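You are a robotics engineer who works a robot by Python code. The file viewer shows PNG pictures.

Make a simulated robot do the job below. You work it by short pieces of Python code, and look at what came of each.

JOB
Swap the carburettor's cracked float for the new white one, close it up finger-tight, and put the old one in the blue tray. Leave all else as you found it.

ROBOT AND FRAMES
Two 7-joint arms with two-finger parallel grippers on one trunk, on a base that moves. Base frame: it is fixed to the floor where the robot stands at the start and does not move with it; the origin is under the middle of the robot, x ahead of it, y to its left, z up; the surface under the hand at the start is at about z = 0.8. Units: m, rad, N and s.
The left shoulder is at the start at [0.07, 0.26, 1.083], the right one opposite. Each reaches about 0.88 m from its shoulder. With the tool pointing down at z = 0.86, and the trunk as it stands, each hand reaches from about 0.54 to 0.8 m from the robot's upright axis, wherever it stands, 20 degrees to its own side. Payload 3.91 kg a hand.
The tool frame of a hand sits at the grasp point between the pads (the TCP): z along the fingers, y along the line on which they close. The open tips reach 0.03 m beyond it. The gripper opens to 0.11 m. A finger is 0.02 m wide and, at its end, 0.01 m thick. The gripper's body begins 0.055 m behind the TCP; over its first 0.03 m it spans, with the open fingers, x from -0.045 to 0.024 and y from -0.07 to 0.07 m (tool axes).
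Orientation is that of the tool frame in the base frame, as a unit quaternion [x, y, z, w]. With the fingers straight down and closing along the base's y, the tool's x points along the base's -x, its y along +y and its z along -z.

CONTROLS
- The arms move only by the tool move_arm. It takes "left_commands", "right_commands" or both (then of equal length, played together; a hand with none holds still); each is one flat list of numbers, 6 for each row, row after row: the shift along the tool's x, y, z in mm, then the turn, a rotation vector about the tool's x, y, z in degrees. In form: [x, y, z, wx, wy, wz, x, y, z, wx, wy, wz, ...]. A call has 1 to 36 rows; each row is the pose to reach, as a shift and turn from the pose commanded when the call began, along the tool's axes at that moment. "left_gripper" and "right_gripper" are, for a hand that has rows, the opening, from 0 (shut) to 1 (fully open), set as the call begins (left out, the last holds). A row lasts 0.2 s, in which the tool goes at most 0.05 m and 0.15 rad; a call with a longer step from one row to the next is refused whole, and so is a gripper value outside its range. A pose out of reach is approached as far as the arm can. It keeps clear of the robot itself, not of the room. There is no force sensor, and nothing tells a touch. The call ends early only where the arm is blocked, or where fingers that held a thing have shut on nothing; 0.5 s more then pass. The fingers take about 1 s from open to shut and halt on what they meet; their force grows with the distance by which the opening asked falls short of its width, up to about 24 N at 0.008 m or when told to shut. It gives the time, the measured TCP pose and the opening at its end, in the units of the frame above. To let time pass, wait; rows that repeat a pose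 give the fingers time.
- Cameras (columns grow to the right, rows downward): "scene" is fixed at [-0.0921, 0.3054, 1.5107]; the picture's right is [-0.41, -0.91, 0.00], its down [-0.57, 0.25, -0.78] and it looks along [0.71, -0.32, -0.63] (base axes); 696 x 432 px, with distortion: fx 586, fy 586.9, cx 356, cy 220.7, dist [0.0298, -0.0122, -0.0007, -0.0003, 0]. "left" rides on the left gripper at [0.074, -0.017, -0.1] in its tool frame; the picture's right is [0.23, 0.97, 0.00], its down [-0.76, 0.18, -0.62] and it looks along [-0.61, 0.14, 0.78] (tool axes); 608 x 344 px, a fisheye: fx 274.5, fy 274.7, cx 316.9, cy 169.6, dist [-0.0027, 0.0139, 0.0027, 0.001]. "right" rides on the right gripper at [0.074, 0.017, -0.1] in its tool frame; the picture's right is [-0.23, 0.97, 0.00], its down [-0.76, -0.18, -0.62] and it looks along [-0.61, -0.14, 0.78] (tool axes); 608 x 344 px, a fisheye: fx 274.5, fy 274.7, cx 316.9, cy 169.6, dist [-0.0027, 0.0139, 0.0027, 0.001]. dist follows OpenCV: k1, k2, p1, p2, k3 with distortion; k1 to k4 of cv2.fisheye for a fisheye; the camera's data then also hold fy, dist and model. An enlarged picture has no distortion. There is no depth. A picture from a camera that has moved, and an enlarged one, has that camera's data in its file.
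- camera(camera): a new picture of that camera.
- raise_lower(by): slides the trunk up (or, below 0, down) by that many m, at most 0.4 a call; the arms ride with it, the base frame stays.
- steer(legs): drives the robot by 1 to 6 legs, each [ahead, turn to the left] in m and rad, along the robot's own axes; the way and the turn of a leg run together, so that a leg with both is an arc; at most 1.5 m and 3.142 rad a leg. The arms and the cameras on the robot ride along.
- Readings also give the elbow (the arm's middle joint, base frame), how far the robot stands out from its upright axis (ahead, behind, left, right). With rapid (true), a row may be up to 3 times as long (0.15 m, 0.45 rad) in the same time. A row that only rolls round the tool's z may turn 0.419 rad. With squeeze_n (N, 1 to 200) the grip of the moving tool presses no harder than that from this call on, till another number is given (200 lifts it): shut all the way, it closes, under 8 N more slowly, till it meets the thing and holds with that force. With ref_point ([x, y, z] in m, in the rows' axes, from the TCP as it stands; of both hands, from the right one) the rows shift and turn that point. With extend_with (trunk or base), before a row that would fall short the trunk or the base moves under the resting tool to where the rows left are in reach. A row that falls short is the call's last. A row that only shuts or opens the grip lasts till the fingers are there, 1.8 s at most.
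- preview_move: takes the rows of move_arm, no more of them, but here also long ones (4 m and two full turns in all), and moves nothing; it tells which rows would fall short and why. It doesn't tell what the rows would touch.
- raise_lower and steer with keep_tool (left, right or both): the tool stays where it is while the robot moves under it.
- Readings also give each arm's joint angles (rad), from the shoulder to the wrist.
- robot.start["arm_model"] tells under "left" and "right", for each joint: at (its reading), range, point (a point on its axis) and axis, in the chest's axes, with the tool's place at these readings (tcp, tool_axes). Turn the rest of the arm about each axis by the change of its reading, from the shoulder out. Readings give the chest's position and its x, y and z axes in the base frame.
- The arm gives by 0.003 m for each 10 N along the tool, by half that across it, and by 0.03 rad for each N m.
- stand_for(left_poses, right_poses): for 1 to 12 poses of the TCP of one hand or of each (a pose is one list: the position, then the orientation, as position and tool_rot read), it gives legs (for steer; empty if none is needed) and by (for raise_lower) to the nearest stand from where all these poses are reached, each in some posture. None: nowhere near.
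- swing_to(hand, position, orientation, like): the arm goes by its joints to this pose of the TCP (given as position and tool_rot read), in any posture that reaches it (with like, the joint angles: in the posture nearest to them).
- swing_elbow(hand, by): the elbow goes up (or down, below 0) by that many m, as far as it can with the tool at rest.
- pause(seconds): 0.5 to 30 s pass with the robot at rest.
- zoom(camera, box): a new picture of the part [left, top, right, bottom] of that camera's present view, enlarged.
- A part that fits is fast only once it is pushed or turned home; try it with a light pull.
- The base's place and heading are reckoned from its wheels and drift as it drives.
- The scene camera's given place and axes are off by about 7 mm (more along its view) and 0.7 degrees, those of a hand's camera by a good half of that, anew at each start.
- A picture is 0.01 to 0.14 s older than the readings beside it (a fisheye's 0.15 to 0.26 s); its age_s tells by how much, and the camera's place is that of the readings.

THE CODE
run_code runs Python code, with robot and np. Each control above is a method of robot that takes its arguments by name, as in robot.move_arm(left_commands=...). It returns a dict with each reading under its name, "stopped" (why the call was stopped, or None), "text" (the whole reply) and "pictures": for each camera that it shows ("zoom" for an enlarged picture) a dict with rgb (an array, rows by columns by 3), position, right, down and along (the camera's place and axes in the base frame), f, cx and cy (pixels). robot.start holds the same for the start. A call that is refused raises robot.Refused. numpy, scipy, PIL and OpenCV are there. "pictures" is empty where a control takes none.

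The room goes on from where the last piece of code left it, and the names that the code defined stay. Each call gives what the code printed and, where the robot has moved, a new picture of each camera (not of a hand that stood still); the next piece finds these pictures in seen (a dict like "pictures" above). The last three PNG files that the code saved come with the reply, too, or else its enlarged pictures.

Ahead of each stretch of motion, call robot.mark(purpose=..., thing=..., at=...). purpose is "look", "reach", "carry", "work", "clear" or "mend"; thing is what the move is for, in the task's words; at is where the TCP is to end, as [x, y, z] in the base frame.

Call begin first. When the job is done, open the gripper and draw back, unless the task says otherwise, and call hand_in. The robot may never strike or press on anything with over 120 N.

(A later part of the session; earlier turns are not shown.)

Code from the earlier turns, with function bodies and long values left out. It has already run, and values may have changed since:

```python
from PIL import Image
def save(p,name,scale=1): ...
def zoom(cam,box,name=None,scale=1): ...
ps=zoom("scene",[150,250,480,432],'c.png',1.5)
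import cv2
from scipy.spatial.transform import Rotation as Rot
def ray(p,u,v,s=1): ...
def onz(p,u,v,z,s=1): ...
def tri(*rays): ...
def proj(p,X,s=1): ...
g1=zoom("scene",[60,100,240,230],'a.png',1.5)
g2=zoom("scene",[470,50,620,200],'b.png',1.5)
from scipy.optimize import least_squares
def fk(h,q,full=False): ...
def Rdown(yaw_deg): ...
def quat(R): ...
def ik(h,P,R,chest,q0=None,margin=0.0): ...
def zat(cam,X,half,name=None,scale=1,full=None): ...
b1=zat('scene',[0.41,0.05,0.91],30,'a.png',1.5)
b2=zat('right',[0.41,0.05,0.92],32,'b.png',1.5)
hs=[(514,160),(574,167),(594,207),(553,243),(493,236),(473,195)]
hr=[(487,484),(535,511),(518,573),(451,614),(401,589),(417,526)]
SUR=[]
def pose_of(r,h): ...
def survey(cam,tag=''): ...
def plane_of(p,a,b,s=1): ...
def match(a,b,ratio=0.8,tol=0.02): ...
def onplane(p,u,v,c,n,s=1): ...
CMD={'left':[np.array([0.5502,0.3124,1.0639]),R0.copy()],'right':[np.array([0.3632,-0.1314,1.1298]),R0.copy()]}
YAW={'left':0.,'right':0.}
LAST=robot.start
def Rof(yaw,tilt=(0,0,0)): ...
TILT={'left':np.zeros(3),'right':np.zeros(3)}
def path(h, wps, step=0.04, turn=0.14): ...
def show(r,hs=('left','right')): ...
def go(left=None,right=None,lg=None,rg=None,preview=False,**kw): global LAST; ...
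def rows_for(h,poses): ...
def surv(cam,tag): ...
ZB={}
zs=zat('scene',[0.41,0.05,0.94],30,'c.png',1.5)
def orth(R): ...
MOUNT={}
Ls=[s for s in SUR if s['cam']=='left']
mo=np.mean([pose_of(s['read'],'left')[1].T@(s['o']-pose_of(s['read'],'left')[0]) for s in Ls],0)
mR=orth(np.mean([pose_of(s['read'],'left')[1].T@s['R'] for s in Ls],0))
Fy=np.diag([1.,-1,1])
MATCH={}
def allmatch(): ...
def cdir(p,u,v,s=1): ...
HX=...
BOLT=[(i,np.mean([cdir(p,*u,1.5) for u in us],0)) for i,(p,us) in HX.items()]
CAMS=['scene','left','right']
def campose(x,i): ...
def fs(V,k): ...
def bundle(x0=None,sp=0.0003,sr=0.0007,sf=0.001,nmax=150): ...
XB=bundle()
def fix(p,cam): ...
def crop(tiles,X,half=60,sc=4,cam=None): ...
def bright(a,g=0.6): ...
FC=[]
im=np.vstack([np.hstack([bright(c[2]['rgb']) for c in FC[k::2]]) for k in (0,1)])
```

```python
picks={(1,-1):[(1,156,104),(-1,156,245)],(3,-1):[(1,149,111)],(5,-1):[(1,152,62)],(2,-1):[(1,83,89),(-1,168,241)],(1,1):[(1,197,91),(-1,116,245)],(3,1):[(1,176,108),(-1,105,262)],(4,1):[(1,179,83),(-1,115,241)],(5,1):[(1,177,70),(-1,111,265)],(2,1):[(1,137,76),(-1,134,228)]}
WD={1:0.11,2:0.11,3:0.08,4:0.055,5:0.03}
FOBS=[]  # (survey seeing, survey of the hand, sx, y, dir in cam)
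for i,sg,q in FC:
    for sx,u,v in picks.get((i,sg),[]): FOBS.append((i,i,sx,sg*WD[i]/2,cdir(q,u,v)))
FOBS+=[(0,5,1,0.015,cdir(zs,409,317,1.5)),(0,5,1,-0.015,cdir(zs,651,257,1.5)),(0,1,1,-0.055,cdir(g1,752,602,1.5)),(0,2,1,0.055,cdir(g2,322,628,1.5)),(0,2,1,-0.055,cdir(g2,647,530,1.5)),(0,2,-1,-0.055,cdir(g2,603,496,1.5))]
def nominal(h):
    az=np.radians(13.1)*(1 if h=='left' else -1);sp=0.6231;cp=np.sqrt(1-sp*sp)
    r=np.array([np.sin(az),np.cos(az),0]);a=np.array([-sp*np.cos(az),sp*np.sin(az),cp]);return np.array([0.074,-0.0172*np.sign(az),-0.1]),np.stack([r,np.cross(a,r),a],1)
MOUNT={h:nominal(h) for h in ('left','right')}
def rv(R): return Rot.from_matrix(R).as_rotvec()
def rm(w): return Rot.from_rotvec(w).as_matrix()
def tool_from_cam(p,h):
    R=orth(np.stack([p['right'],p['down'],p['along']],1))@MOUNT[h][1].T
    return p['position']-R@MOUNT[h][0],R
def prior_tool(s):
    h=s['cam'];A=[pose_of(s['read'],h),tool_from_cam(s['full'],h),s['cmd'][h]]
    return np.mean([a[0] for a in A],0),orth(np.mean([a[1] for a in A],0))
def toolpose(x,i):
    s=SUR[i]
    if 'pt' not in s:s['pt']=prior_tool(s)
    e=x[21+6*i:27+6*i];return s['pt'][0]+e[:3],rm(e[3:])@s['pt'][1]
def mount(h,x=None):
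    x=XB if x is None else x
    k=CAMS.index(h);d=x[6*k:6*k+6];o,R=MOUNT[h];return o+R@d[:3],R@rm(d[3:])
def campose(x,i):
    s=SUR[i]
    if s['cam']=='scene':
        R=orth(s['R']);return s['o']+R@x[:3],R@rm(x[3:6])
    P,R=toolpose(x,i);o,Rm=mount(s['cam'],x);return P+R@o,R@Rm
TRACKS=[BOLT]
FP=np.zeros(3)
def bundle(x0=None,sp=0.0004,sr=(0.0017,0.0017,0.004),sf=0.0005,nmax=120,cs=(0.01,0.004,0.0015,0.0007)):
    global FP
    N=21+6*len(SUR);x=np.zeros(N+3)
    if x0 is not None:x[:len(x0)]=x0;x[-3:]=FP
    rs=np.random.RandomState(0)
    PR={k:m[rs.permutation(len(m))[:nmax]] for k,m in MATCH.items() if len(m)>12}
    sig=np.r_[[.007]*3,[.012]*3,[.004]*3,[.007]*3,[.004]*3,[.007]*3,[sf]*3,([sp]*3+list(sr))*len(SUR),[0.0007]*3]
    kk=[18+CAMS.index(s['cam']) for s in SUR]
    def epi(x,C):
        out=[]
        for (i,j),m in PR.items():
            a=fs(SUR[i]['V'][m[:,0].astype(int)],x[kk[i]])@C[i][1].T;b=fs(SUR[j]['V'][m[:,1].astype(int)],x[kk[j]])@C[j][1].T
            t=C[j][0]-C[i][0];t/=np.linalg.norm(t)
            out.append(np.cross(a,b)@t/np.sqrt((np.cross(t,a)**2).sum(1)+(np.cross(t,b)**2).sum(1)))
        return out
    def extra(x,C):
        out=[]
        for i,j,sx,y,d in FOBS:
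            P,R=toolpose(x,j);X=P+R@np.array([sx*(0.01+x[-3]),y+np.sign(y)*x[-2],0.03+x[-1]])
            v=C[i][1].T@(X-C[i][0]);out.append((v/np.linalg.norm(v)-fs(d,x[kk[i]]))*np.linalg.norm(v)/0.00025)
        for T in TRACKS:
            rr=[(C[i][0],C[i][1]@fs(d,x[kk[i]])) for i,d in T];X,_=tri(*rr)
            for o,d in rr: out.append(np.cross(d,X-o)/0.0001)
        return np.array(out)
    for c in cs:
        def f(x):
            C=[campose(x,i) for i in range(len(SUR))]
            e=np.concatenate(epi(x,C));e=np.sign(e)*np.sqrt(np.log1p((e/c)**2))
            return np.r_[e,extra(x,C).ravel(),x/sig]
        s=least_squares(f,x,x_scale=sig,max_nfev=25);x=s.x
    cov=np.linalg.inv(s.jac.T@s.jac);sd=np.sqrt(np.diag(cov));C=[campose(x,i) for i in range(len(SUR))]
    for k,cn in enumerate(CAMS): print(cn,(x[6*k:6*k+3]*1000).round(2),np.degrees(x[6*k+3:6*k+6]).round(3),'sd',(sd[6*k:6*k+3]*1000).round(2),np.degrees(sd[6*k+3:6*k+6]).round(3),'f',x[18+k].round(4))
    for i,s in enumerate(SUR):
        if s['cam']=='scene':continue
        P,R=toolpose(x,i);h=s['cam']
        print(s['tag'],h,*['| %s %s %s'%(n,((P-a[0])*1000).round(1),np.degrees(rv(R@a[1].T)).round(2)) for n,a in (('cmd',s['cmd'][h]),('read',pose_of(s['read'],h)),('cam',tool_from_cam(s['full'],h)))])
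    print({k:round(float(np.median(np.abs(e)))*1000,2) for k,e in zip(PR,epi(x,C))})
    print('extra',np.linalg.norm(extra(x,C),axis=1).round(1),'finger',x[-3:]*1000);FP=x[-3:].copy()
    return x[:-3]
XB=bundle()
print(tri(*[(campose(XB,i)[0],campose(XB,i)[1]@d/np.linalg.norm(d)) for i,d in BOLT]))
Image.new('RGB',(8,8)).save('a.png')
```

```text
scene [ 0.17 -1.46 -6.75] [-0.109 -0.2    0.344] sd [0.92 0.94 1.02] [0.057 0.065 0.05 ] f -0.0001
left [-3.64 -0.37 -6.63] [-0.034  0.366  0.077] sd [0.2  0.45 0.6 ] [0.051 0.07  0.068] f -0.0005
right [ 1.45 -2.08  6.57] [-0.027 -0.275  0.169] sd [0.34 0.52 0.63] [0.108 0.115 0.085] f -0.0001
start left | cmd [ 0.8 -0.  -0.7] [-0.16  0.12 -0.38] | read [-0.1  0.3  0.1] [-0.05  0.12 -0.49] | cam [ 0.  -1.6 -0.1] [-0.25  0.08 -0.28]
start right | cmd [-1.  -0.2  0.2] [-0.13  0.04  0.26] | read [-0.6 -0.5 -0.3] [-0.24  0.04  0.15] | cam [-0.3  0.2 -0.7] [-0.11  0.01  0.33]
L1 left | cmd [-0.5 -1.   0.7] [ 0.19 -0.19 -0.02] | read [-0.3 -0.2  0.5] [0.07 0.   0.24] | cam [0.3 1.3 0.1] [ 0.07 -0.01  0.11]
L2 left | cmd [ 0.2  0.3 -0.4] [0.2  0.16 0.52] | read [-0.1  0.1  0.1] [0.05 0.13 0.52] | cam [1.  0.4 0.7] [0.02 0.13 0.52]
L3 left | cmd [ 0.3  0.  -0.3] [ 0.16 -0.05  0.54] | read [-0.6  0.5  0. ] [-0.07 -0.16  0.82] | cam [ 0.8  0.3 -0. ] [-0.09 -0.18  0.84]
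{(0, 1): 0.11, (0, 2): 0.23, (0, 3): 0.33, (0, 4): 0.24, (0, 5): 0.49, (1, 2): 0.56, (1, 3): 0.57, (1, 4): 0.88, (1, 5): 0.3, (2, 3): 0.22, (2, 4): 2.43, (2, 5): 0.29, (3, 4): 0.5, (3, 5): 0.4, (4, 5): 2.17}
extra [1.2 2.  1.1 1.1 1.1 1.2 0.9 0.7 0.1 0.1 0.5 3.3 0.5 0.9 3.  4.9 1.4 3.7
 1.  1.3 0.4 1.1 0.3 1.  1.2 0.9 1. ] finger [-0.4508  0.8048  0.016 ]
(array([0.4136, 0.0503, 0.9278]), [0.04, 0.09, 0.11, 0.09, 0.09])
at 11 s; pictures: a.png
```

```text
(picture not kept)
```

```python
def at(p,i):
    q=dict(p);o,R=campose(XB,i);q['position']=o;q['right'],q['down'],q['along']=R.T;return q
def overlay(q,curves,name=None,s=1.5,g=1.0):
    im=cv2.resize(bright(q['rgb'],g),None,fx=s,fy=s,interpolation=cv2.INTER_CUBIC)
    cols=[(255,0,0),(0,255,0),(0,120,255),(255,0,255),(0,255,255),(255,255,0)]
    for k,c in enumerate(curves):
        uv=proj(q,np.array(c,float),s)
        if len(uv)==1: cv2.drawMarker(im,tuple(int(round(x)) for x in uv[0]),cols[k%6],cv2.MARKER_CROSS,14,1)
        else: cv2.polylines(im,[np.clip(uv*16,-1e6,1e6).round().astype(np.int32)],False,cols[k%6],1,cv2.LINE_AA,4)
    if name: Image.fromarray(im).save(name)
    return im
def circ(c,r,n=(0,0,1),N=72,ph=0):
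    n=np.array(n,float);n/=np.linalg.norm(n);a=np.cross([0,1,0] if abs(n[2])>0.9 else [0,0,1],n);a/=np.linalg.norm(a);b=np.cross(n,a)
    t=np.linspace(0,2*np.pi,N+1)+np.radians(ph);return np.array(c)+r*(np.outer(np.cos(t),a)+np.outer(np.sin(t),b))
CB=np.array([0.4136,0.0503])
for i,(p,us) in HX.items():
    P=np.array([onz(at(p,i),*u,0.9278,1.5) for u in us]);c=P.mean(0);d=P-c
    print(i,c,np.linalg.norm(d,axis=1).mean()*1000,(np.degrees(np.arctan2(d[:,1],d[:,0]))%60).mean())
q=at(ZB['L1'],3)
def ring(q,pts,s=1.5,c=None):
    c=CB if c is None else c
    r=least_squares(lambda x:[np.linalg.norm(onz(q,*u,x[0],s)[:2]-c)-x[1] for u in pts],[0.91,0.02]);return r.x,(r.fun*1000).round(2)
print('bowl top',ring(q,[(478,260),(478,650),(209,456),(747,456)]))
print('chamfer',ring(q,[(478,211),(187,425),(772,425)]))
print('washer',ring(q,[(478,405),(396,465),(561,465)]))
print('hex bottom',ring(q,[(424,428),(502,418),(558,464),(398,481)]))
print('lip',ring(q,[(485,53),(193,260),(775,260)]))
print('lip2',ring(q,[(485,20),(188,235),(782,235)]))
# table height
Z=[]
for (i,j),m in MATCH.items():
    Ci,Cj=campose(XB,i),campose(XB,j)
    for a,b in m[:,:2].astype(int):
        X,e=tri((Ci[0],Ci[1]@SUR[i]['V'][a]),(Cj[0],Cj[1]@SUR[j]['V'][b]))
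        if e[0]<0.2: Z.append(X)
Z=np.array(Z);T=Z[np.abs(Z[:,2]-0.8)<0.006];print(len(T),np.percentile(T[:,2],[10,25,50,75,90]))
ims=[];BK={}
for i in (2,3,4,5):
    tl=[at(p,i) for p in SUR[i]['tiles']];BK[i]=crop(tl,[0.385,0.205,0.82],100,2.5);ims.append(bright(BK[i]['rgb'],0.8))
Image.fromarray(np.vstack([np.hstack(ims[:2]),np.hstack(ims[2:])])).save('a.png')
```

```text
3 [0.4136 0.0502 0.9278] 7.651458895001719 53.30956499393856
4 [0.4134 0.0503 0.9278] 7.731114560620829 53.95800567238168
5 [0.4136 0.0503 0.9278] 7.854528775059094 54.8117583010609
0 [0.4137 0.0504 0.9278] 7.834202313730701 55.17859534914828
2 [0.4137 0.0504 0.9278] 7.685365163061571 54.45653100646549
bowl top (array([0.9171, 0.026 ]), array([-0.01, -0.01,  0.03,  0.  ]))
chamfer (array([0.9131, 0.0285]), array([-0.  , -0.06,  0.07]))
washer (array([0.9172, 0.008 ]), array([-0., -0.,  0.]))
hex bottom (array([0.9184, 0.0078]), array([ 0.1 , -0.07, -0.02, -0.01]))
lip (array([0.8906, 0.0299]), array([-0.01, -0.1 ,  0.11]))
lip2 (array([0.8864, 0.0308]), array([-0.01, -0.12,  0.13]))
315 [0.7978 0.7984 0.799  0.8002 0.8029]
at 11 s; pictures: a.png
```

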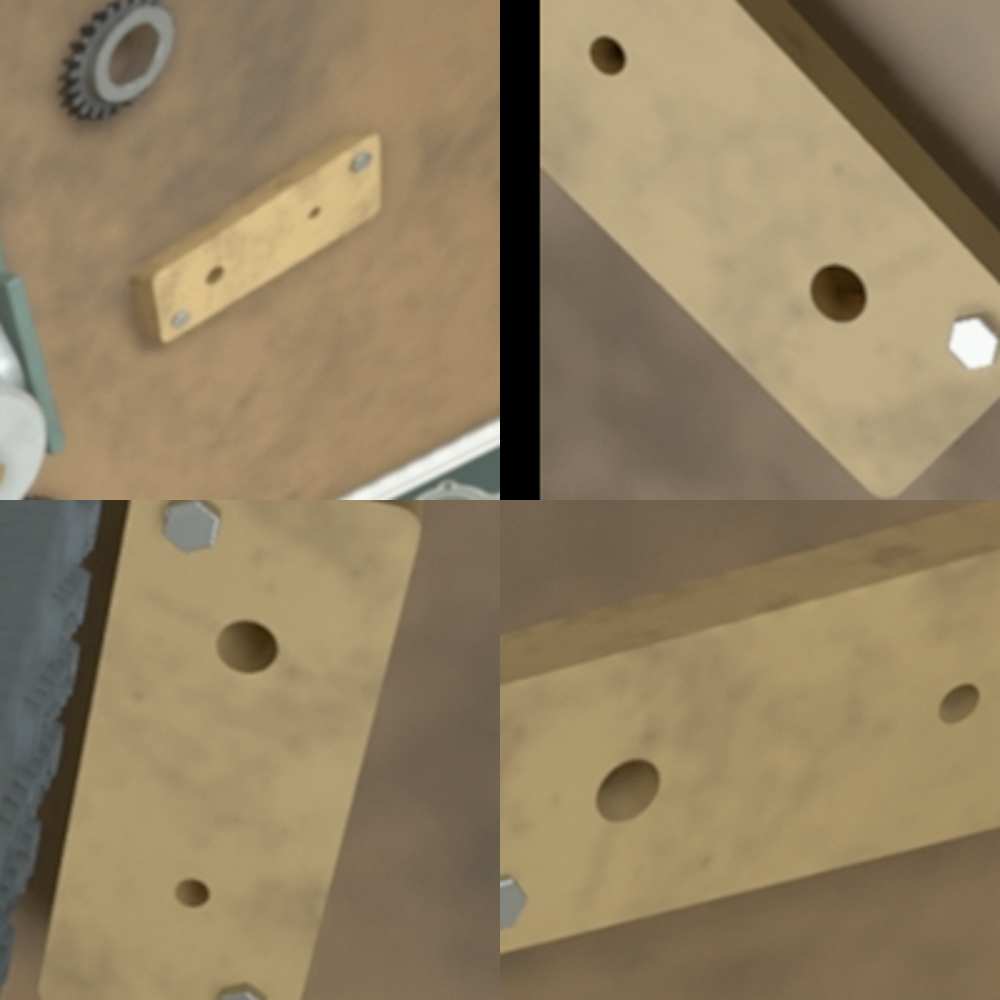

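```python
HB,e=tri(ray(BK[2],215,274),ray(BK[3],338,293),ray(BK[4],247,146),ray(BK[5],128,290));print('big hole',HB,e,np.linalg.norm(onz(BK[4],216,146,HB[2])-onz(BK[4],278,146,HB[2])))
HS,e=tri(ray(BK[2],314,212),ray(BK[3],108,55),ray(BK[4],192,392),ray(BK[5],459,203));print('small hole',HS,e,np.linalg.norm(onz(BK[4],174,392,HB[2])-onz(BK[4],210,392,HB[2])))
TRACKS.append([(i,cdir(BK[i],*u)) for i,u in ((2,(215,274)),(3,(338,293)),(4,(247,146)),(5,(128,290)))]+[(0,cdir(ps,442,487,1.5))])
def hold(h,n=1): return [(CMD[h][0].copy(),YAW[h],TILT[h].copy())]*n
robot.mark(purpose='reach',thing='bowl bolt of the carburettor',at=[0.4134,0.0503,0.9492])
go(left=path('left',[([0.4134,0.0503,0.962],-365.7,None,0.012),([0.4134,0.0503,0.9492],None,None,0.007)]))
a=zat('left',[0.415,0.054,0.925],60,'a.png',1.5)
b=zat('scene',[0.41,0.05,0.93],25,'b.png',1.5)
```

```text
big hole [0.3919 0.1964 0.8145] [0.49, 0.17, 0.27, 0.26] 0.007131388234633553
small hole [0.3772 0.2292 0.8145] [0.34, 0.13, 0.23, 0.19] 0.0043957506702781155
t 11.7 stopped None chest [0.0014, -0.0, 1.0827]
left [0.4147 0.0508 0.9498] err mm [1.3 0.5 0.6] rot err deg [0.23 0.1  0.08] w 0.0302 q [2.426, 0.012, -2.224, 2.065, -0.646, 0.501, -2.812]
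at 12 s; pictures: scene, left, a.png, b.png
```

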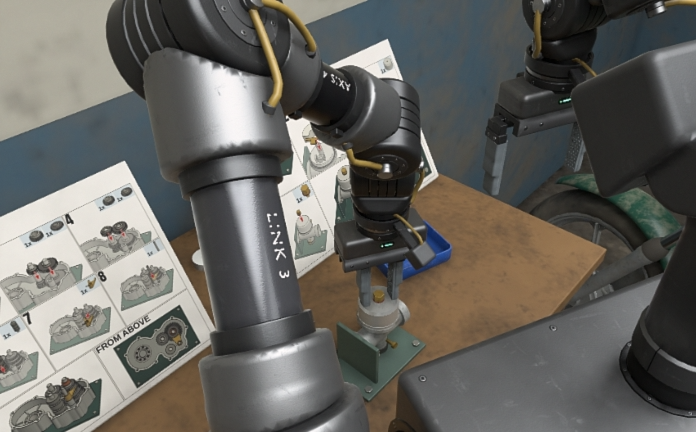

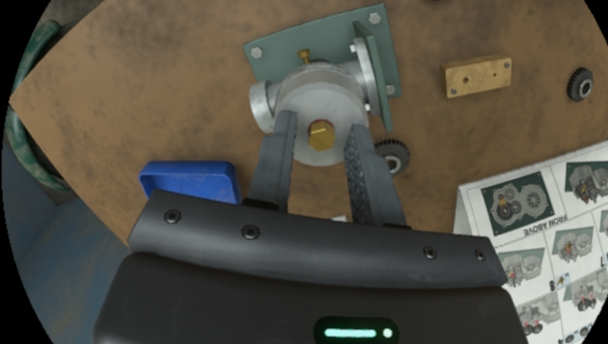

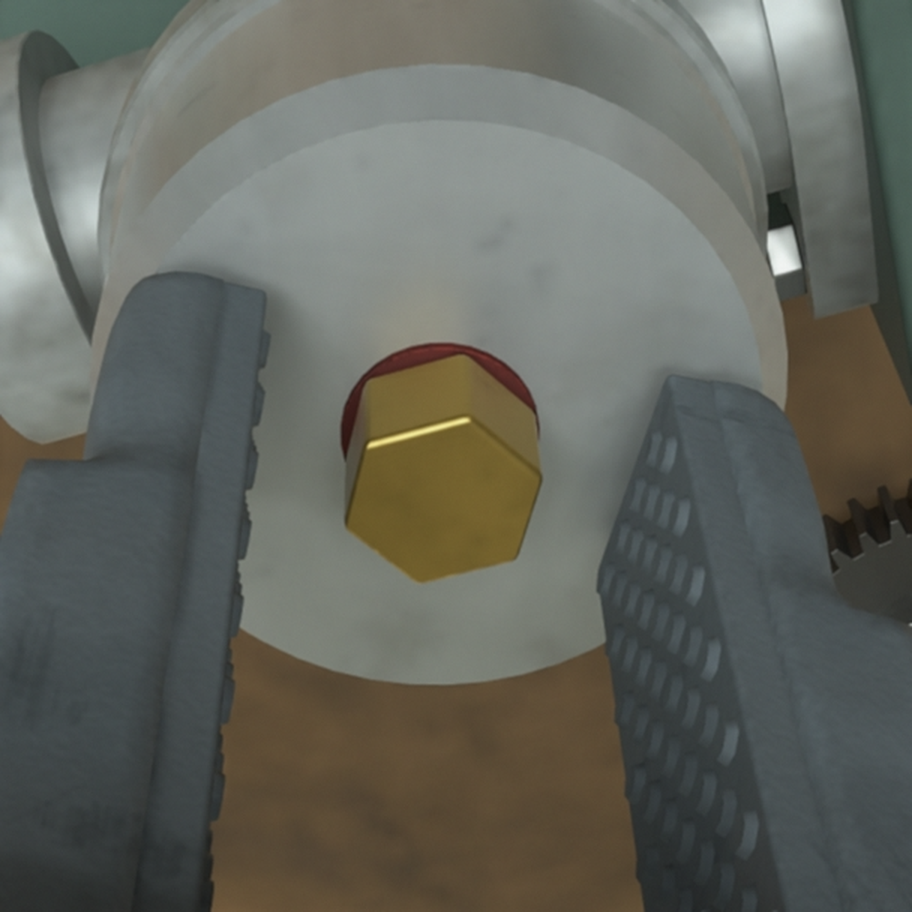

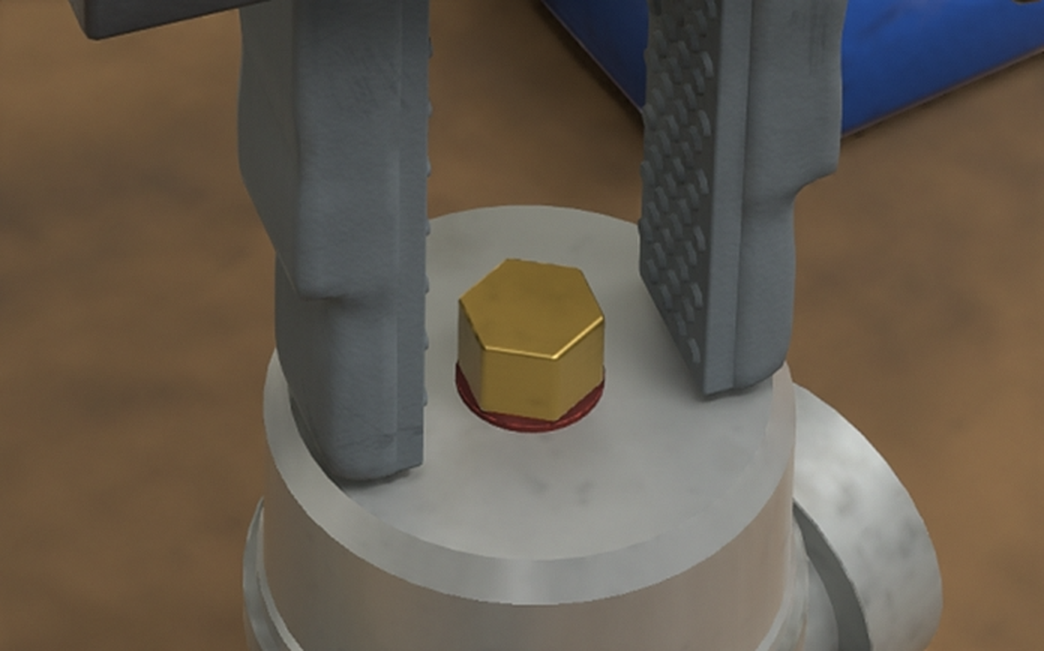

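```python
def intool(p,h):
    q=dict(p);o,R=mount(h);q['position']=o;q['right'],q['down'],q['along']=R.T;return q
def withpose(p,h,P,R):
    q=dict(p);o,Rm=mount(h);q['position']=P+R@o;q['right'],q['down'],q['along']=(R@Rm).T;return q
def est(h,p=None):
    A=[pose_of(LAST,h),CMD[h]]+([tool_from_cam(p,h)] if p else [])
    return np.mean([a[0] for a in A],0),orth(np.mean([a[1] for a in A],0))
def now(p,h): return at(p,0) if h=='scene' else withpose(p,h,*est(h,p))
qa=intool(a,'left')
P=np.array([onz(qa,*u,0.0214,1.5) for u in [(366,446),(470,417),(542,476),(517,560),(421,583),(345,524)]]);print(P.mean(0),np.linalg.norm(P-P.mean(0),axis=1).mean(),(np.degrees(np.arctan2(*(P-P.mean(0)).T[1::-1]))+30)%60-30)
qb=at(b,0);print(onz(qb,423,465,0.9192,1.5),onz(qb,703,395,0.9192,1.5),onz(qb,641,270,0.9192,1.5))
robot.mark(purpose='work',thing='bowl bolt of the carburettor',at=CMD['left'][0].tolist())
go(left=hold('left'),lg=0.0)
go(left=path('left',[(CMD['left'][0],-350,None)],turn=0.14)+[(CMD['left'][0],y,np.zeros(3)) for y in np.linspace(-350,-245.7,8)[1:]])
a=zat('left',[0.415,0.054,0.925],60,'a.png',1.5)
b=zat('scene',[0.41,0.05,0.93],25,'b.png',1.5)
c=zat('right',[0.41,0.05,0.92],32,'c.png',1.5)
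```

```text
[-0.0003  0.0001  0.0214] 0.0076797717795405425 [-2.7985  0.8836 -0.6417 -0.6517 -0.5629  2.3425]
[0.4052 0.067  0.9192] [0.402  0.0356 0.9192] [0.4213 0.0334 0.9192]
t 12.7 stopped None chest [0.0011, -0.0, 1.0827]
left [0.4137 0.0514 0.9481] err mm [ 0.3  1.1 -1.1] rot err deg [0.23 0.1  0.08] w 0.0128 q [2.426, 0.012, -2.224, 2.068, -0.646, 0.499, -2.81]
t 14.9 stopped None chest [0.0009, 0.0009, 1.084]
left [0.4153 0.0499 0.9498] err mm [ 1.9 -0.4  0.6] rot err deg [0.06 0.1  0.29] w 0.0128 q [2.334, 0.068, -2.093, 2.058, -0.82, 0.478, -0.742]
at 15 s; pictures: scene, left, a.png, b.png, c.png
```

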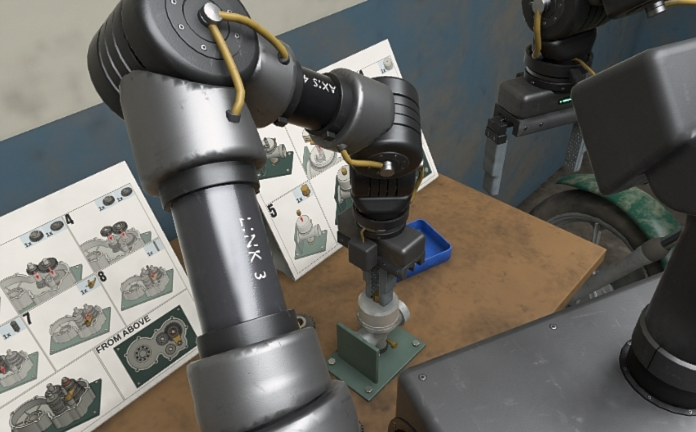

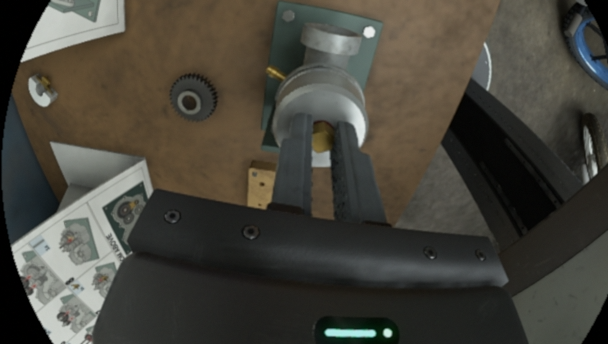

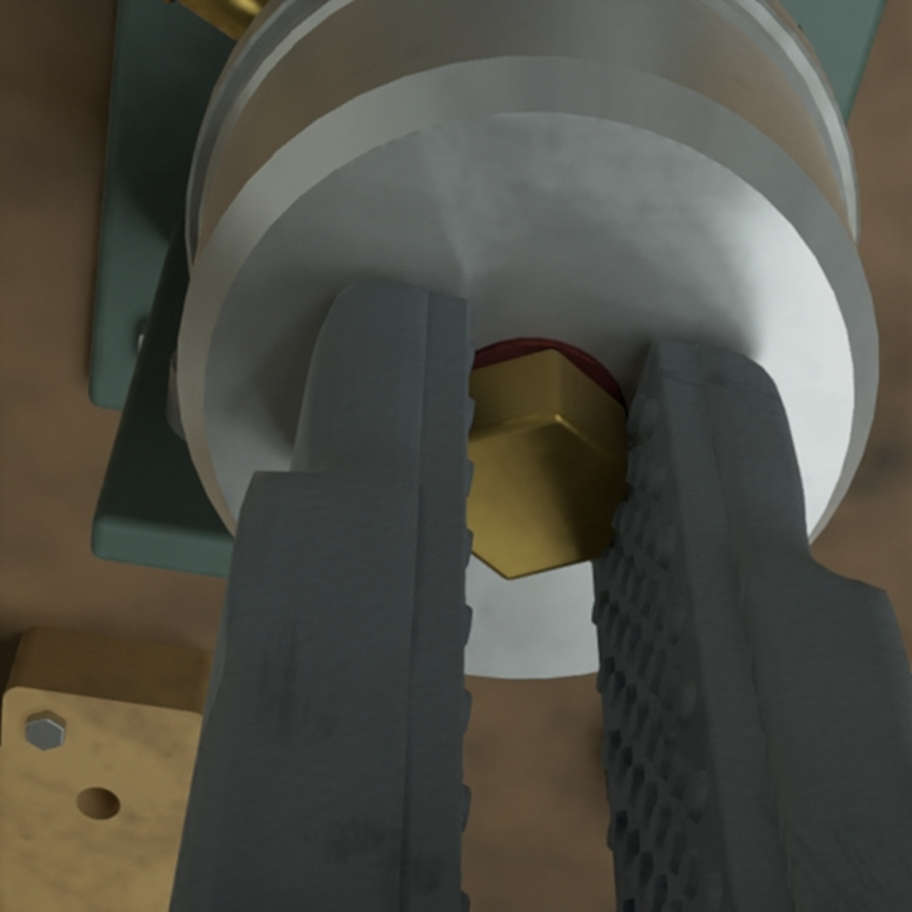

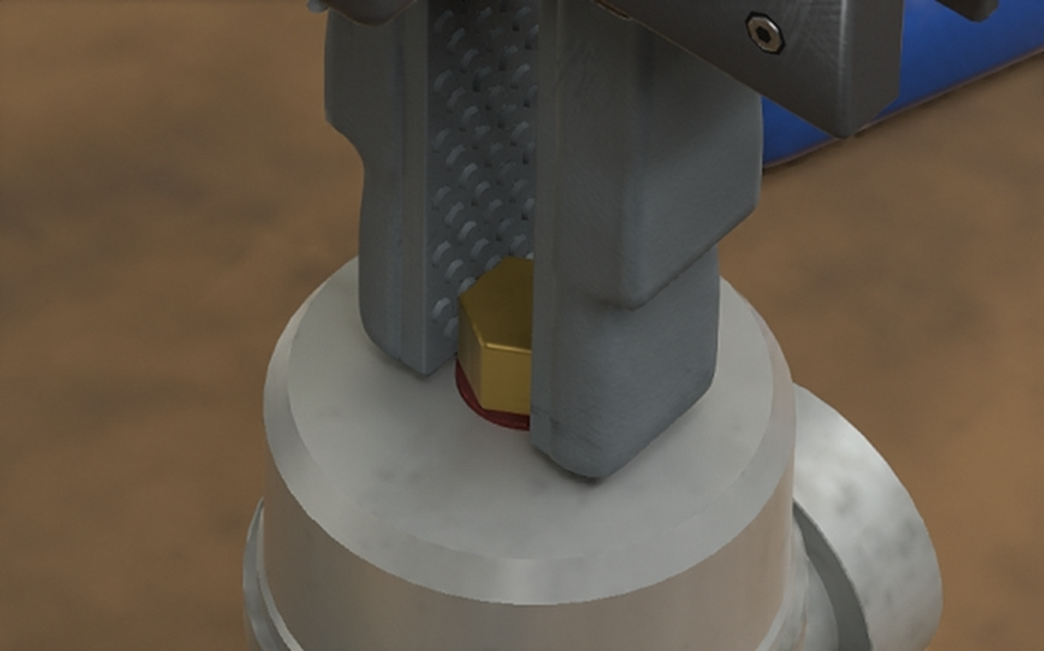

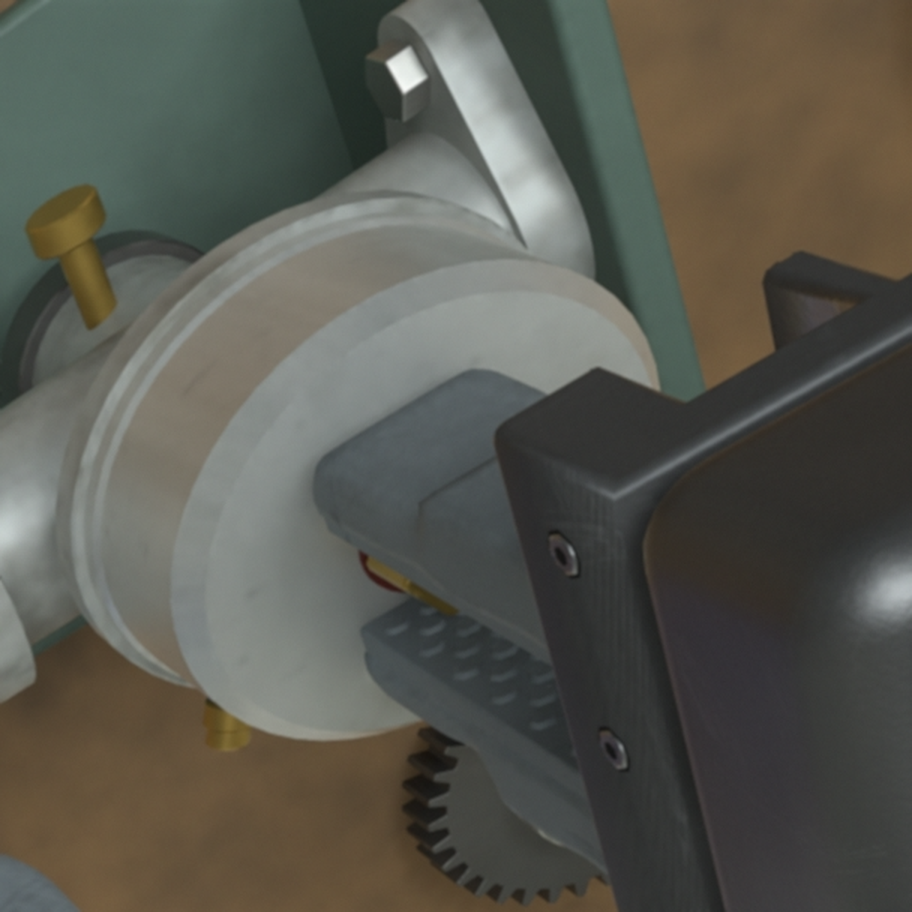

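```python
def spin(h,y1,dz=0,deg=20):
    y0=YAW[h];n=int(np.ceil(abs(y1-y0)/deg-1e-6));P=CMD[h][0]
    return [(P+np.array([0,0,dz*k/n]),y0+(y1-y0)*k/n,TILT[h].copy()) for k in range(1,n+1)]
robot.mark(purpose='work',thing='bowl bolt of the carburettor',at=CMD['left'][0].tolist())
try: go(left=spin('left',-65.7,0.0018))
except robot.Refused as e:
    print(e); go(left=spin('left',-65.7,0))
a=zat('left',[0.415,0.054,0.925],60,'a.png',1.5)
b=zat('scene',[0.41,0.05,0.93],25,'b.png',1.5)
```

```text
t 17.1 stopped None chest [-0.0009, 0.0004, 1.0834]
left [0.4138 0.052  0.9507] err mm [ 0.4  1.7 -0.3] rot err deg [0.32 0.07 0.2 ] w 0.0128 q [2.192, 0.127, -1.89, 2.042, -1.084, 0.45, 2.349]
at 17 s; pictures: scene, left, a.png, b.png
```

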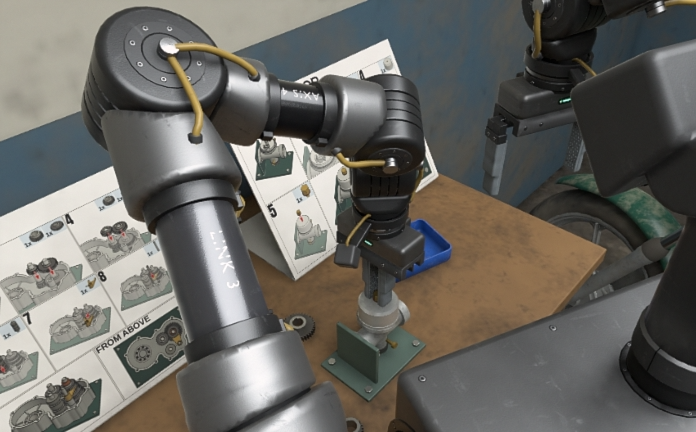

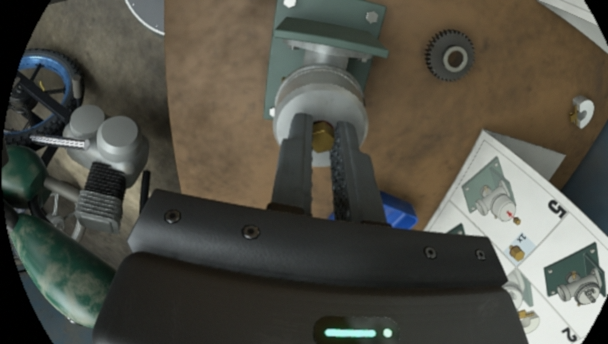

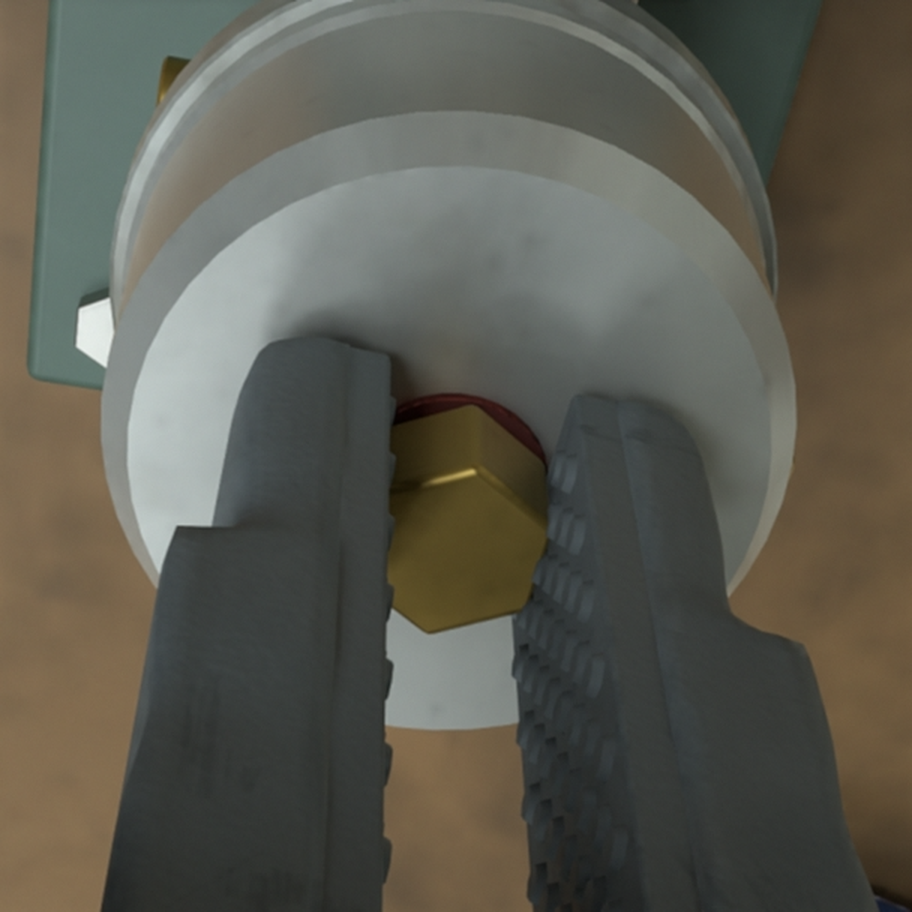

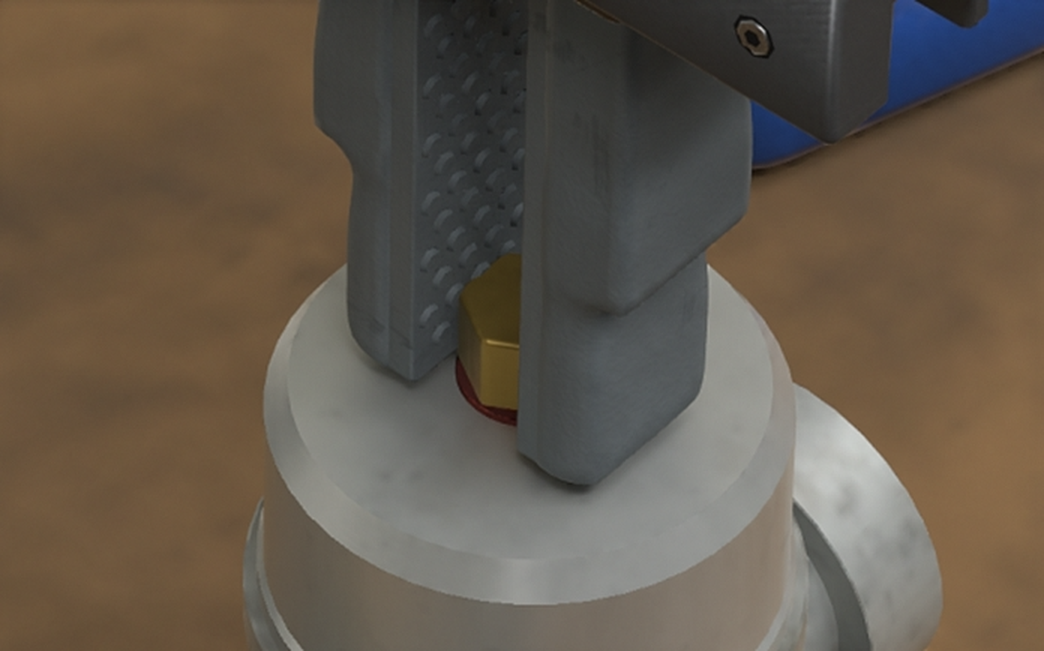

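```python
qb=at(b,0)
ey=np.array([np.cos(np.radians(24.5)),np.sin(np.radians(24.5)),0]);ex=np.array([ey[1],-ey[0],0]);ez=np.array([0,0,1.])
C0=np.array([*CB,0]);RC=np.stack([ex,ey,ez],1)
def toC(X): return (np.array(X)-C0)@RC*1000
def frC(x,y,z): return C0+RC@np.array([x,y,z])/1000
for u,sg in [((428,375),1),((531,447),-1),((416,380),1),((519,453),-1)]:
    print(toC(onplane(qb,*u,C0+ey*sg*0.0070,ey,1.5)))
print(toC(onplane(qb,483,342,frC(-8,0,0),ex,1.5)))
print(toC(onz(qb,423,465,0.9182,1.5)),toC(onz(qb,703,395,0.9182,1.5)),toC(onz(qb,641,270,0.9182,1.5)))
from scipy.ndimage import map_coordinates,gaussian_filter
def edgefit(views,model,x0,search=(10,5,3),prior=None,minc=1.0,verbose=True):
    # views: list of pictures ; model(x)-> list of polylines (3D) ; returns x
    x=np.array(x0,float)
    G=[np.stack([gaussian_filter(q['rgb'][...,k].astype(float),1.0) for k in range(3)],-1) for q in views]
    for S_ in search:
        obs=[]
        for q,g in zip(views,G):
            ob=[]
            for c in model(x):
                uv=proj(q,c);t=np.gradient(uv,axis=0);t/=np.linalg.norm(t,axis=1)[:,None]+1e-9;n=np.c_[-t[:,1],t[:,0]]
                ss=np.arange(-S_,S_+0.01,0.25);pts=uv[:,None]+n[:,None]*ss[None,:,None]
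                I=np.stack([map_coordinates(g[...,k],[pts[...,1],pts[...,0]],order=3,mode='nearest',prefilter=False) for k in range(3)],-1)
                d=np.linalg.norm(np.gradient(I,axis=1),axis=2)*4/1.73;k=d.argmax(1);H,W=g.shape[:2]
                ok=(d.max(1)>minc)&(k>0)&(k<len(ss)-1)&(uv>3).all(1)&(uv[:,0]<W-3)&(uv[:,1]<H-3)
                ob.append((pts[np.arange(len(k)),k],n,ok))
            obs.append(ob)
        def f(x):
            cs=model(x);r=[(((proj(q,c)-p)*n).sum(1))[ok] for q,ob in zip(views,obs) for c,(p,n,ok) in zip(cs,ob)]
            return np.concatenate(r+([(x-x0)/np.array(prior)] if prior is not None else []))
        s=least_squares(f,x,loss='cauchy',f_scale=max(0.5,S_/6));x=s.x
    if verbose:print('edgefit',x.round(3),'n',len(s.fun),'inl',(np.abs(s.fun)<0.7).mean().round(2))
    return x
qn=withpose(a,'left',*CMD['left'])
bowlm=lambda x:[circ(np.r_[CB,0.9171]+x[:3]/1000,0.026,N=200),circ(np.r_[CB,0.9131]+x[:3]/1000,0.0285,N=200)]
x=edgefit([qn],bowlm,[0,0,0],search=(16,8,4,2));overlay(qn,bowlm(x),'a.png')
for i,k in ((3,'L1'),(4,'L2'),(5,'L3')): edgefit([at(ZB[k],i)],bowlm,[0,0,0])
edgefit([qb],bowlm,[0,0,0],prior=[1,1,0.01]);
```

```text
[ -8.8125   7.     919.6929]
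[ -8.4031  -7.     918.0718]
[-10.7953   7.     920.4946]
[-10.4032  -7.     918.7622]
[ -8.       0.1702 928.7752]
[-17.988   -0.1332 918.2   ] [  9.3543 -16.0737 918.2   ] [ 19.3829   0.6166 918.2   ]
edgefit [ 0.347 -1.164  0.999] n 276 inl 0.79
edgefit [-0.103 -0.176 -0.278] n 345 inl 0.9
edgefit [0.111 0.059 0.422] n 348 inl 0.98
edgefit [-0.142 -0.134  0.401] n 352 inl 0.82
edgefit [0.052 0.132 0.001] n 287 inl 0.75
at 17 s; pictures: a.png
```

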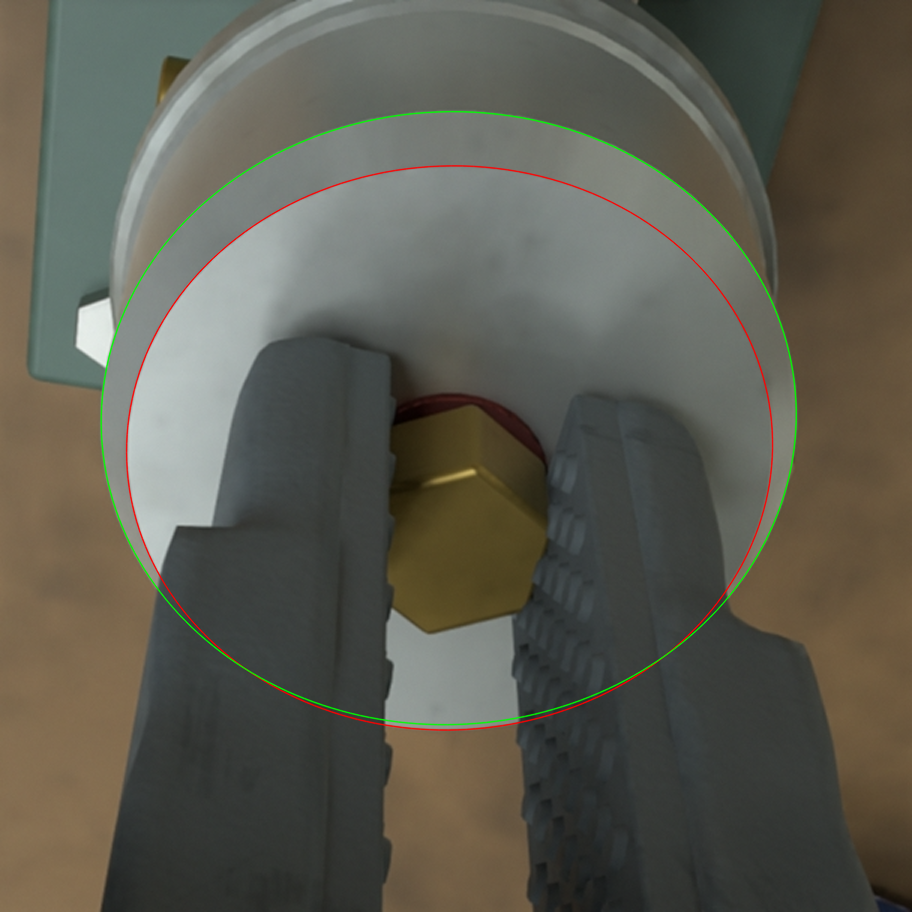

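```python
robot.mark(purpose='work',thing='bowl bolt of the carburettor',at=CMD['left'][0].tolist())
go(left=hold('left')+spin('left',-365.7,-0.0007,deg=22),lg=0.024)
a=zat('left',[0.415,0.054,0.925],60)
x=edgefit([withpose(a,'left',*CMD['left'])],bowlm,[0,0,0],search=(16,8,4,2))
b0=zat('scene',[0.41,0.05,0.93],25,'a.png',1.5)
if np.abs(x[:2]).max()<1.5:
    go(left=hold('left')+spin('left',-65.7,0.0022),lg=0.0)
    a=zat('left',[0.415,0.054,0.925],60)
    x=edgefit([withpose(a,'left',*CMD['left'])],bowlm,[0,0,0],search=(16,8,4,2))
    b=zat('scene',[0.41,0.05,0.93],25,'b.png',1.5)
```

```text
t 20.8 stopped None chest [0.0009, 0.0001, 1.0824]
left [0.4122 0.0507 0.9507] err mm [-1.2  0.4  0.4] rot err deg [-0.01 -0.23 -0.14] w 0.024 q [2.426, 0.016, -2.22, 2.072, -0.648, 0.494, -2.812]
edgefit [ 1.329  0.377 -0.35 ] n 259 inl 0.59
t 24.7 stopped None chest [0.001, 0.0005, 1.0828]
left [0.4136 0.0507 0.9516] err mm [ 0.2  0.4 -0.9] rot err deg [ 0.32  0.07 -0.06] w 0.0132 q [2.196, 0.127, -1.89, 2.046, -1.08, 0.449, 2.349]
edgefit [ 0.248 -0.979  1.368] n 278 inl 0.8
at 25 s; pictures: scene, a.png, b.png
```

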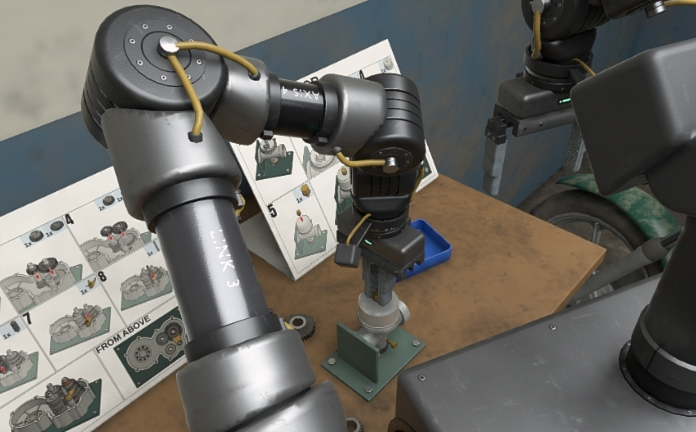

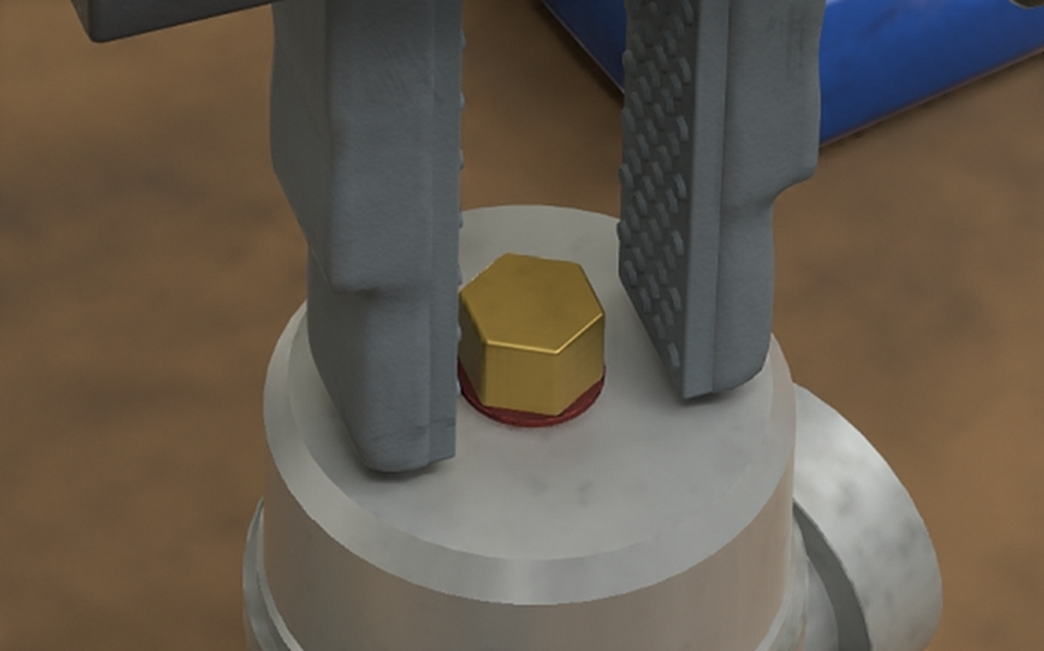

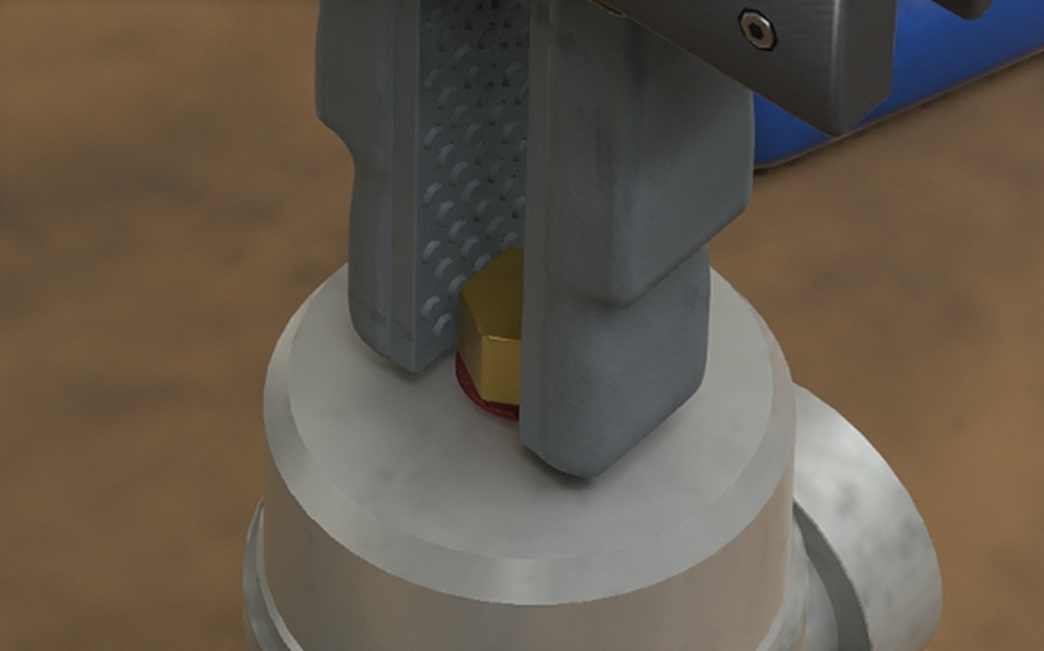

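```python
def spin(h,y1,d=(0,0,0),deg=20):
    y0=YAW[h];n=int(np.ceil(abs(y1-y0)/deg-1e-6));P=CMD[h][0]
    return [(P+np.array(d)*k/n,y0+(y1-y0)*k/n,TILT[h].copy()) for k in range(1,n+1)]
def bowlfit(h='left',name=None):
    a=zat(h,[0.415,0.054,0.92],60,name,1.5)
    return edgefit([withpose(a,h,*CMD[h])],bowlm,[0,0,0],search=(16,8,4,2))
robot.mark(purpose='work',thing='bowl bolt of the carburettor',at=CMD['left'][0].tolist())
go(left=hold('left')+spin('left',-365.7,[0.001,0,-0.0014],deg=22),lg=0.024)
x=bowlfit()
if np.abs(x[:2]).max()<1.5:
    go(left=hold('left')+spin('left',-65.7,[-0.0008,0,0.0024]),lg=0.0)
    x=bowlfit()
    b=zat('scene',[0.41,0.05,0.93],25,'b.png',1.5)
print(CMD['left'][0])
```

```text
t 28.5 stopped None chest [0.0003, 0.0, 1.0826]
left [0.4145 0.0504 0.9506] err mm [ 0.1  0.1 -0.5] rot err deg [ 0.    0.   -0.14] w 0.0241 q [2.435, 0.009, -2.236, 2.063, -0.628, 0.506, -2.815]
edgefit [0.321 0.507 0.331] n 269 inl 0.75
t 32.3 stopped None chest [0.0008, 0.0002, 1.0828]
left [0.4146 0.0508 0.9517] err mm [ 1.   0.5 -1.8] rot err deg [ 0.06  0.1  -0.06] w 0.0132 q [2.197, 0.129, -1.892, 2.042, -1.073, 0.45, 2.351]
edgefit [-0.211  0.619  2.239] n 277 inl 0.82
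[0.4136 0.0503 0.9535]
at 32 s; pictures: scene, b.png
```

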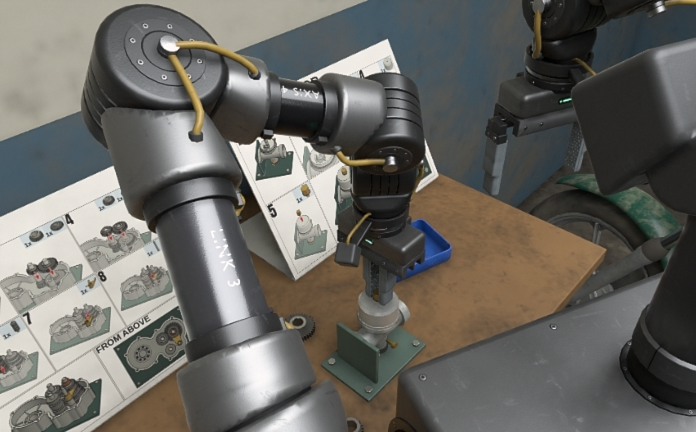

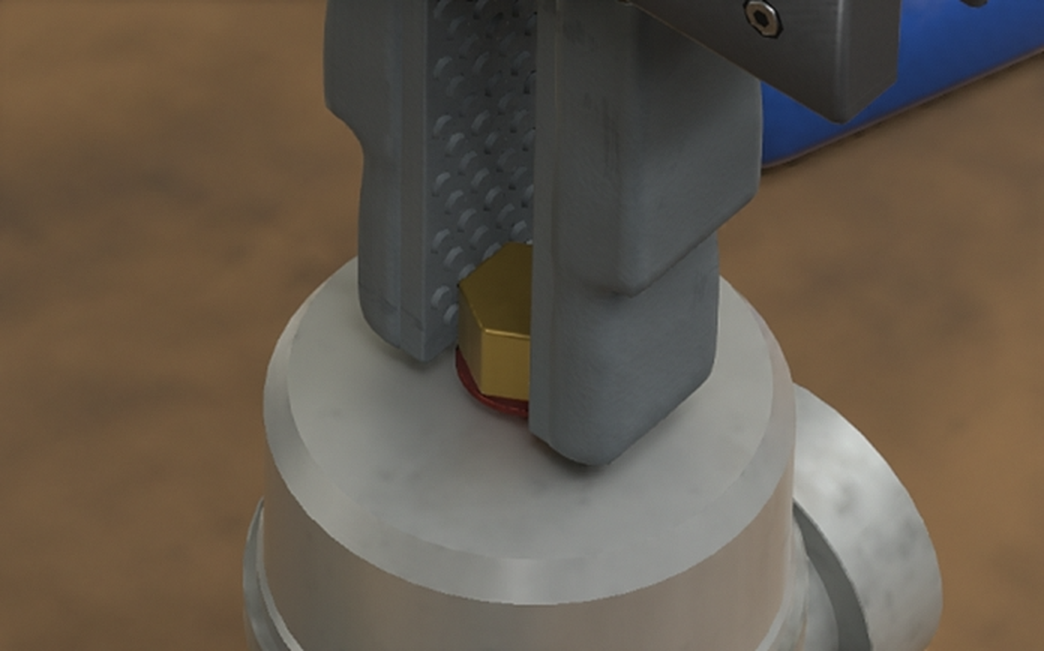

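```python
robot.mark(purpose='work',thing='bowl bolt of the carburettor',at=CMD['left'][0].tolist())
go(left=hold('left')+spin('left',-365.7,[0.0006,0.0002,-0.0010],deg=22),lg=0.024)
x=bowlfit()
if np.abs(x[:2]).max()<1.5:
    go(left=hold('left')+spin('left',-65.7,[-0.0007,0,0.0021]),lg=0.0)
    x=bowlfit()
    b=zat('scene',[0.41,0.05,0.93],25,'b.png',1.5)
print(CMD['left'][0])
```

```text
t 36.0 stopped None chest [0.0002, -0.0004, 1.0832]
left [0.4119 0.0507 0.9514] err mm [-2.3  0.2 -1.1] rot err deg [-0.01 -0.11 -0.26] w 0.0239 q [2.436, 0.014, -2.229, 2.072, -0.635, 0.501, -2.813]
edgefit [ 1.035  0.371 -0.278] n 279 inl 0.65
t 39.9 stopped None chest [-0.0004, 0.0007, 1.0826]
left [0.4137 0.0523 0.9537] err mm [ 0.2  1.8 -0.9] rot err deg [0.32 0.07 0.29] w 0.0131 q [2.201, 0.129, -1.89, 2.046, -1.079, 0.454, 2.356]
edgefit [ 0.407 -0.897  1.742] n 277 inl 0.8
[0.4135 0.0505 0.9546]
at 40 s; pictures: scene, b.png
```

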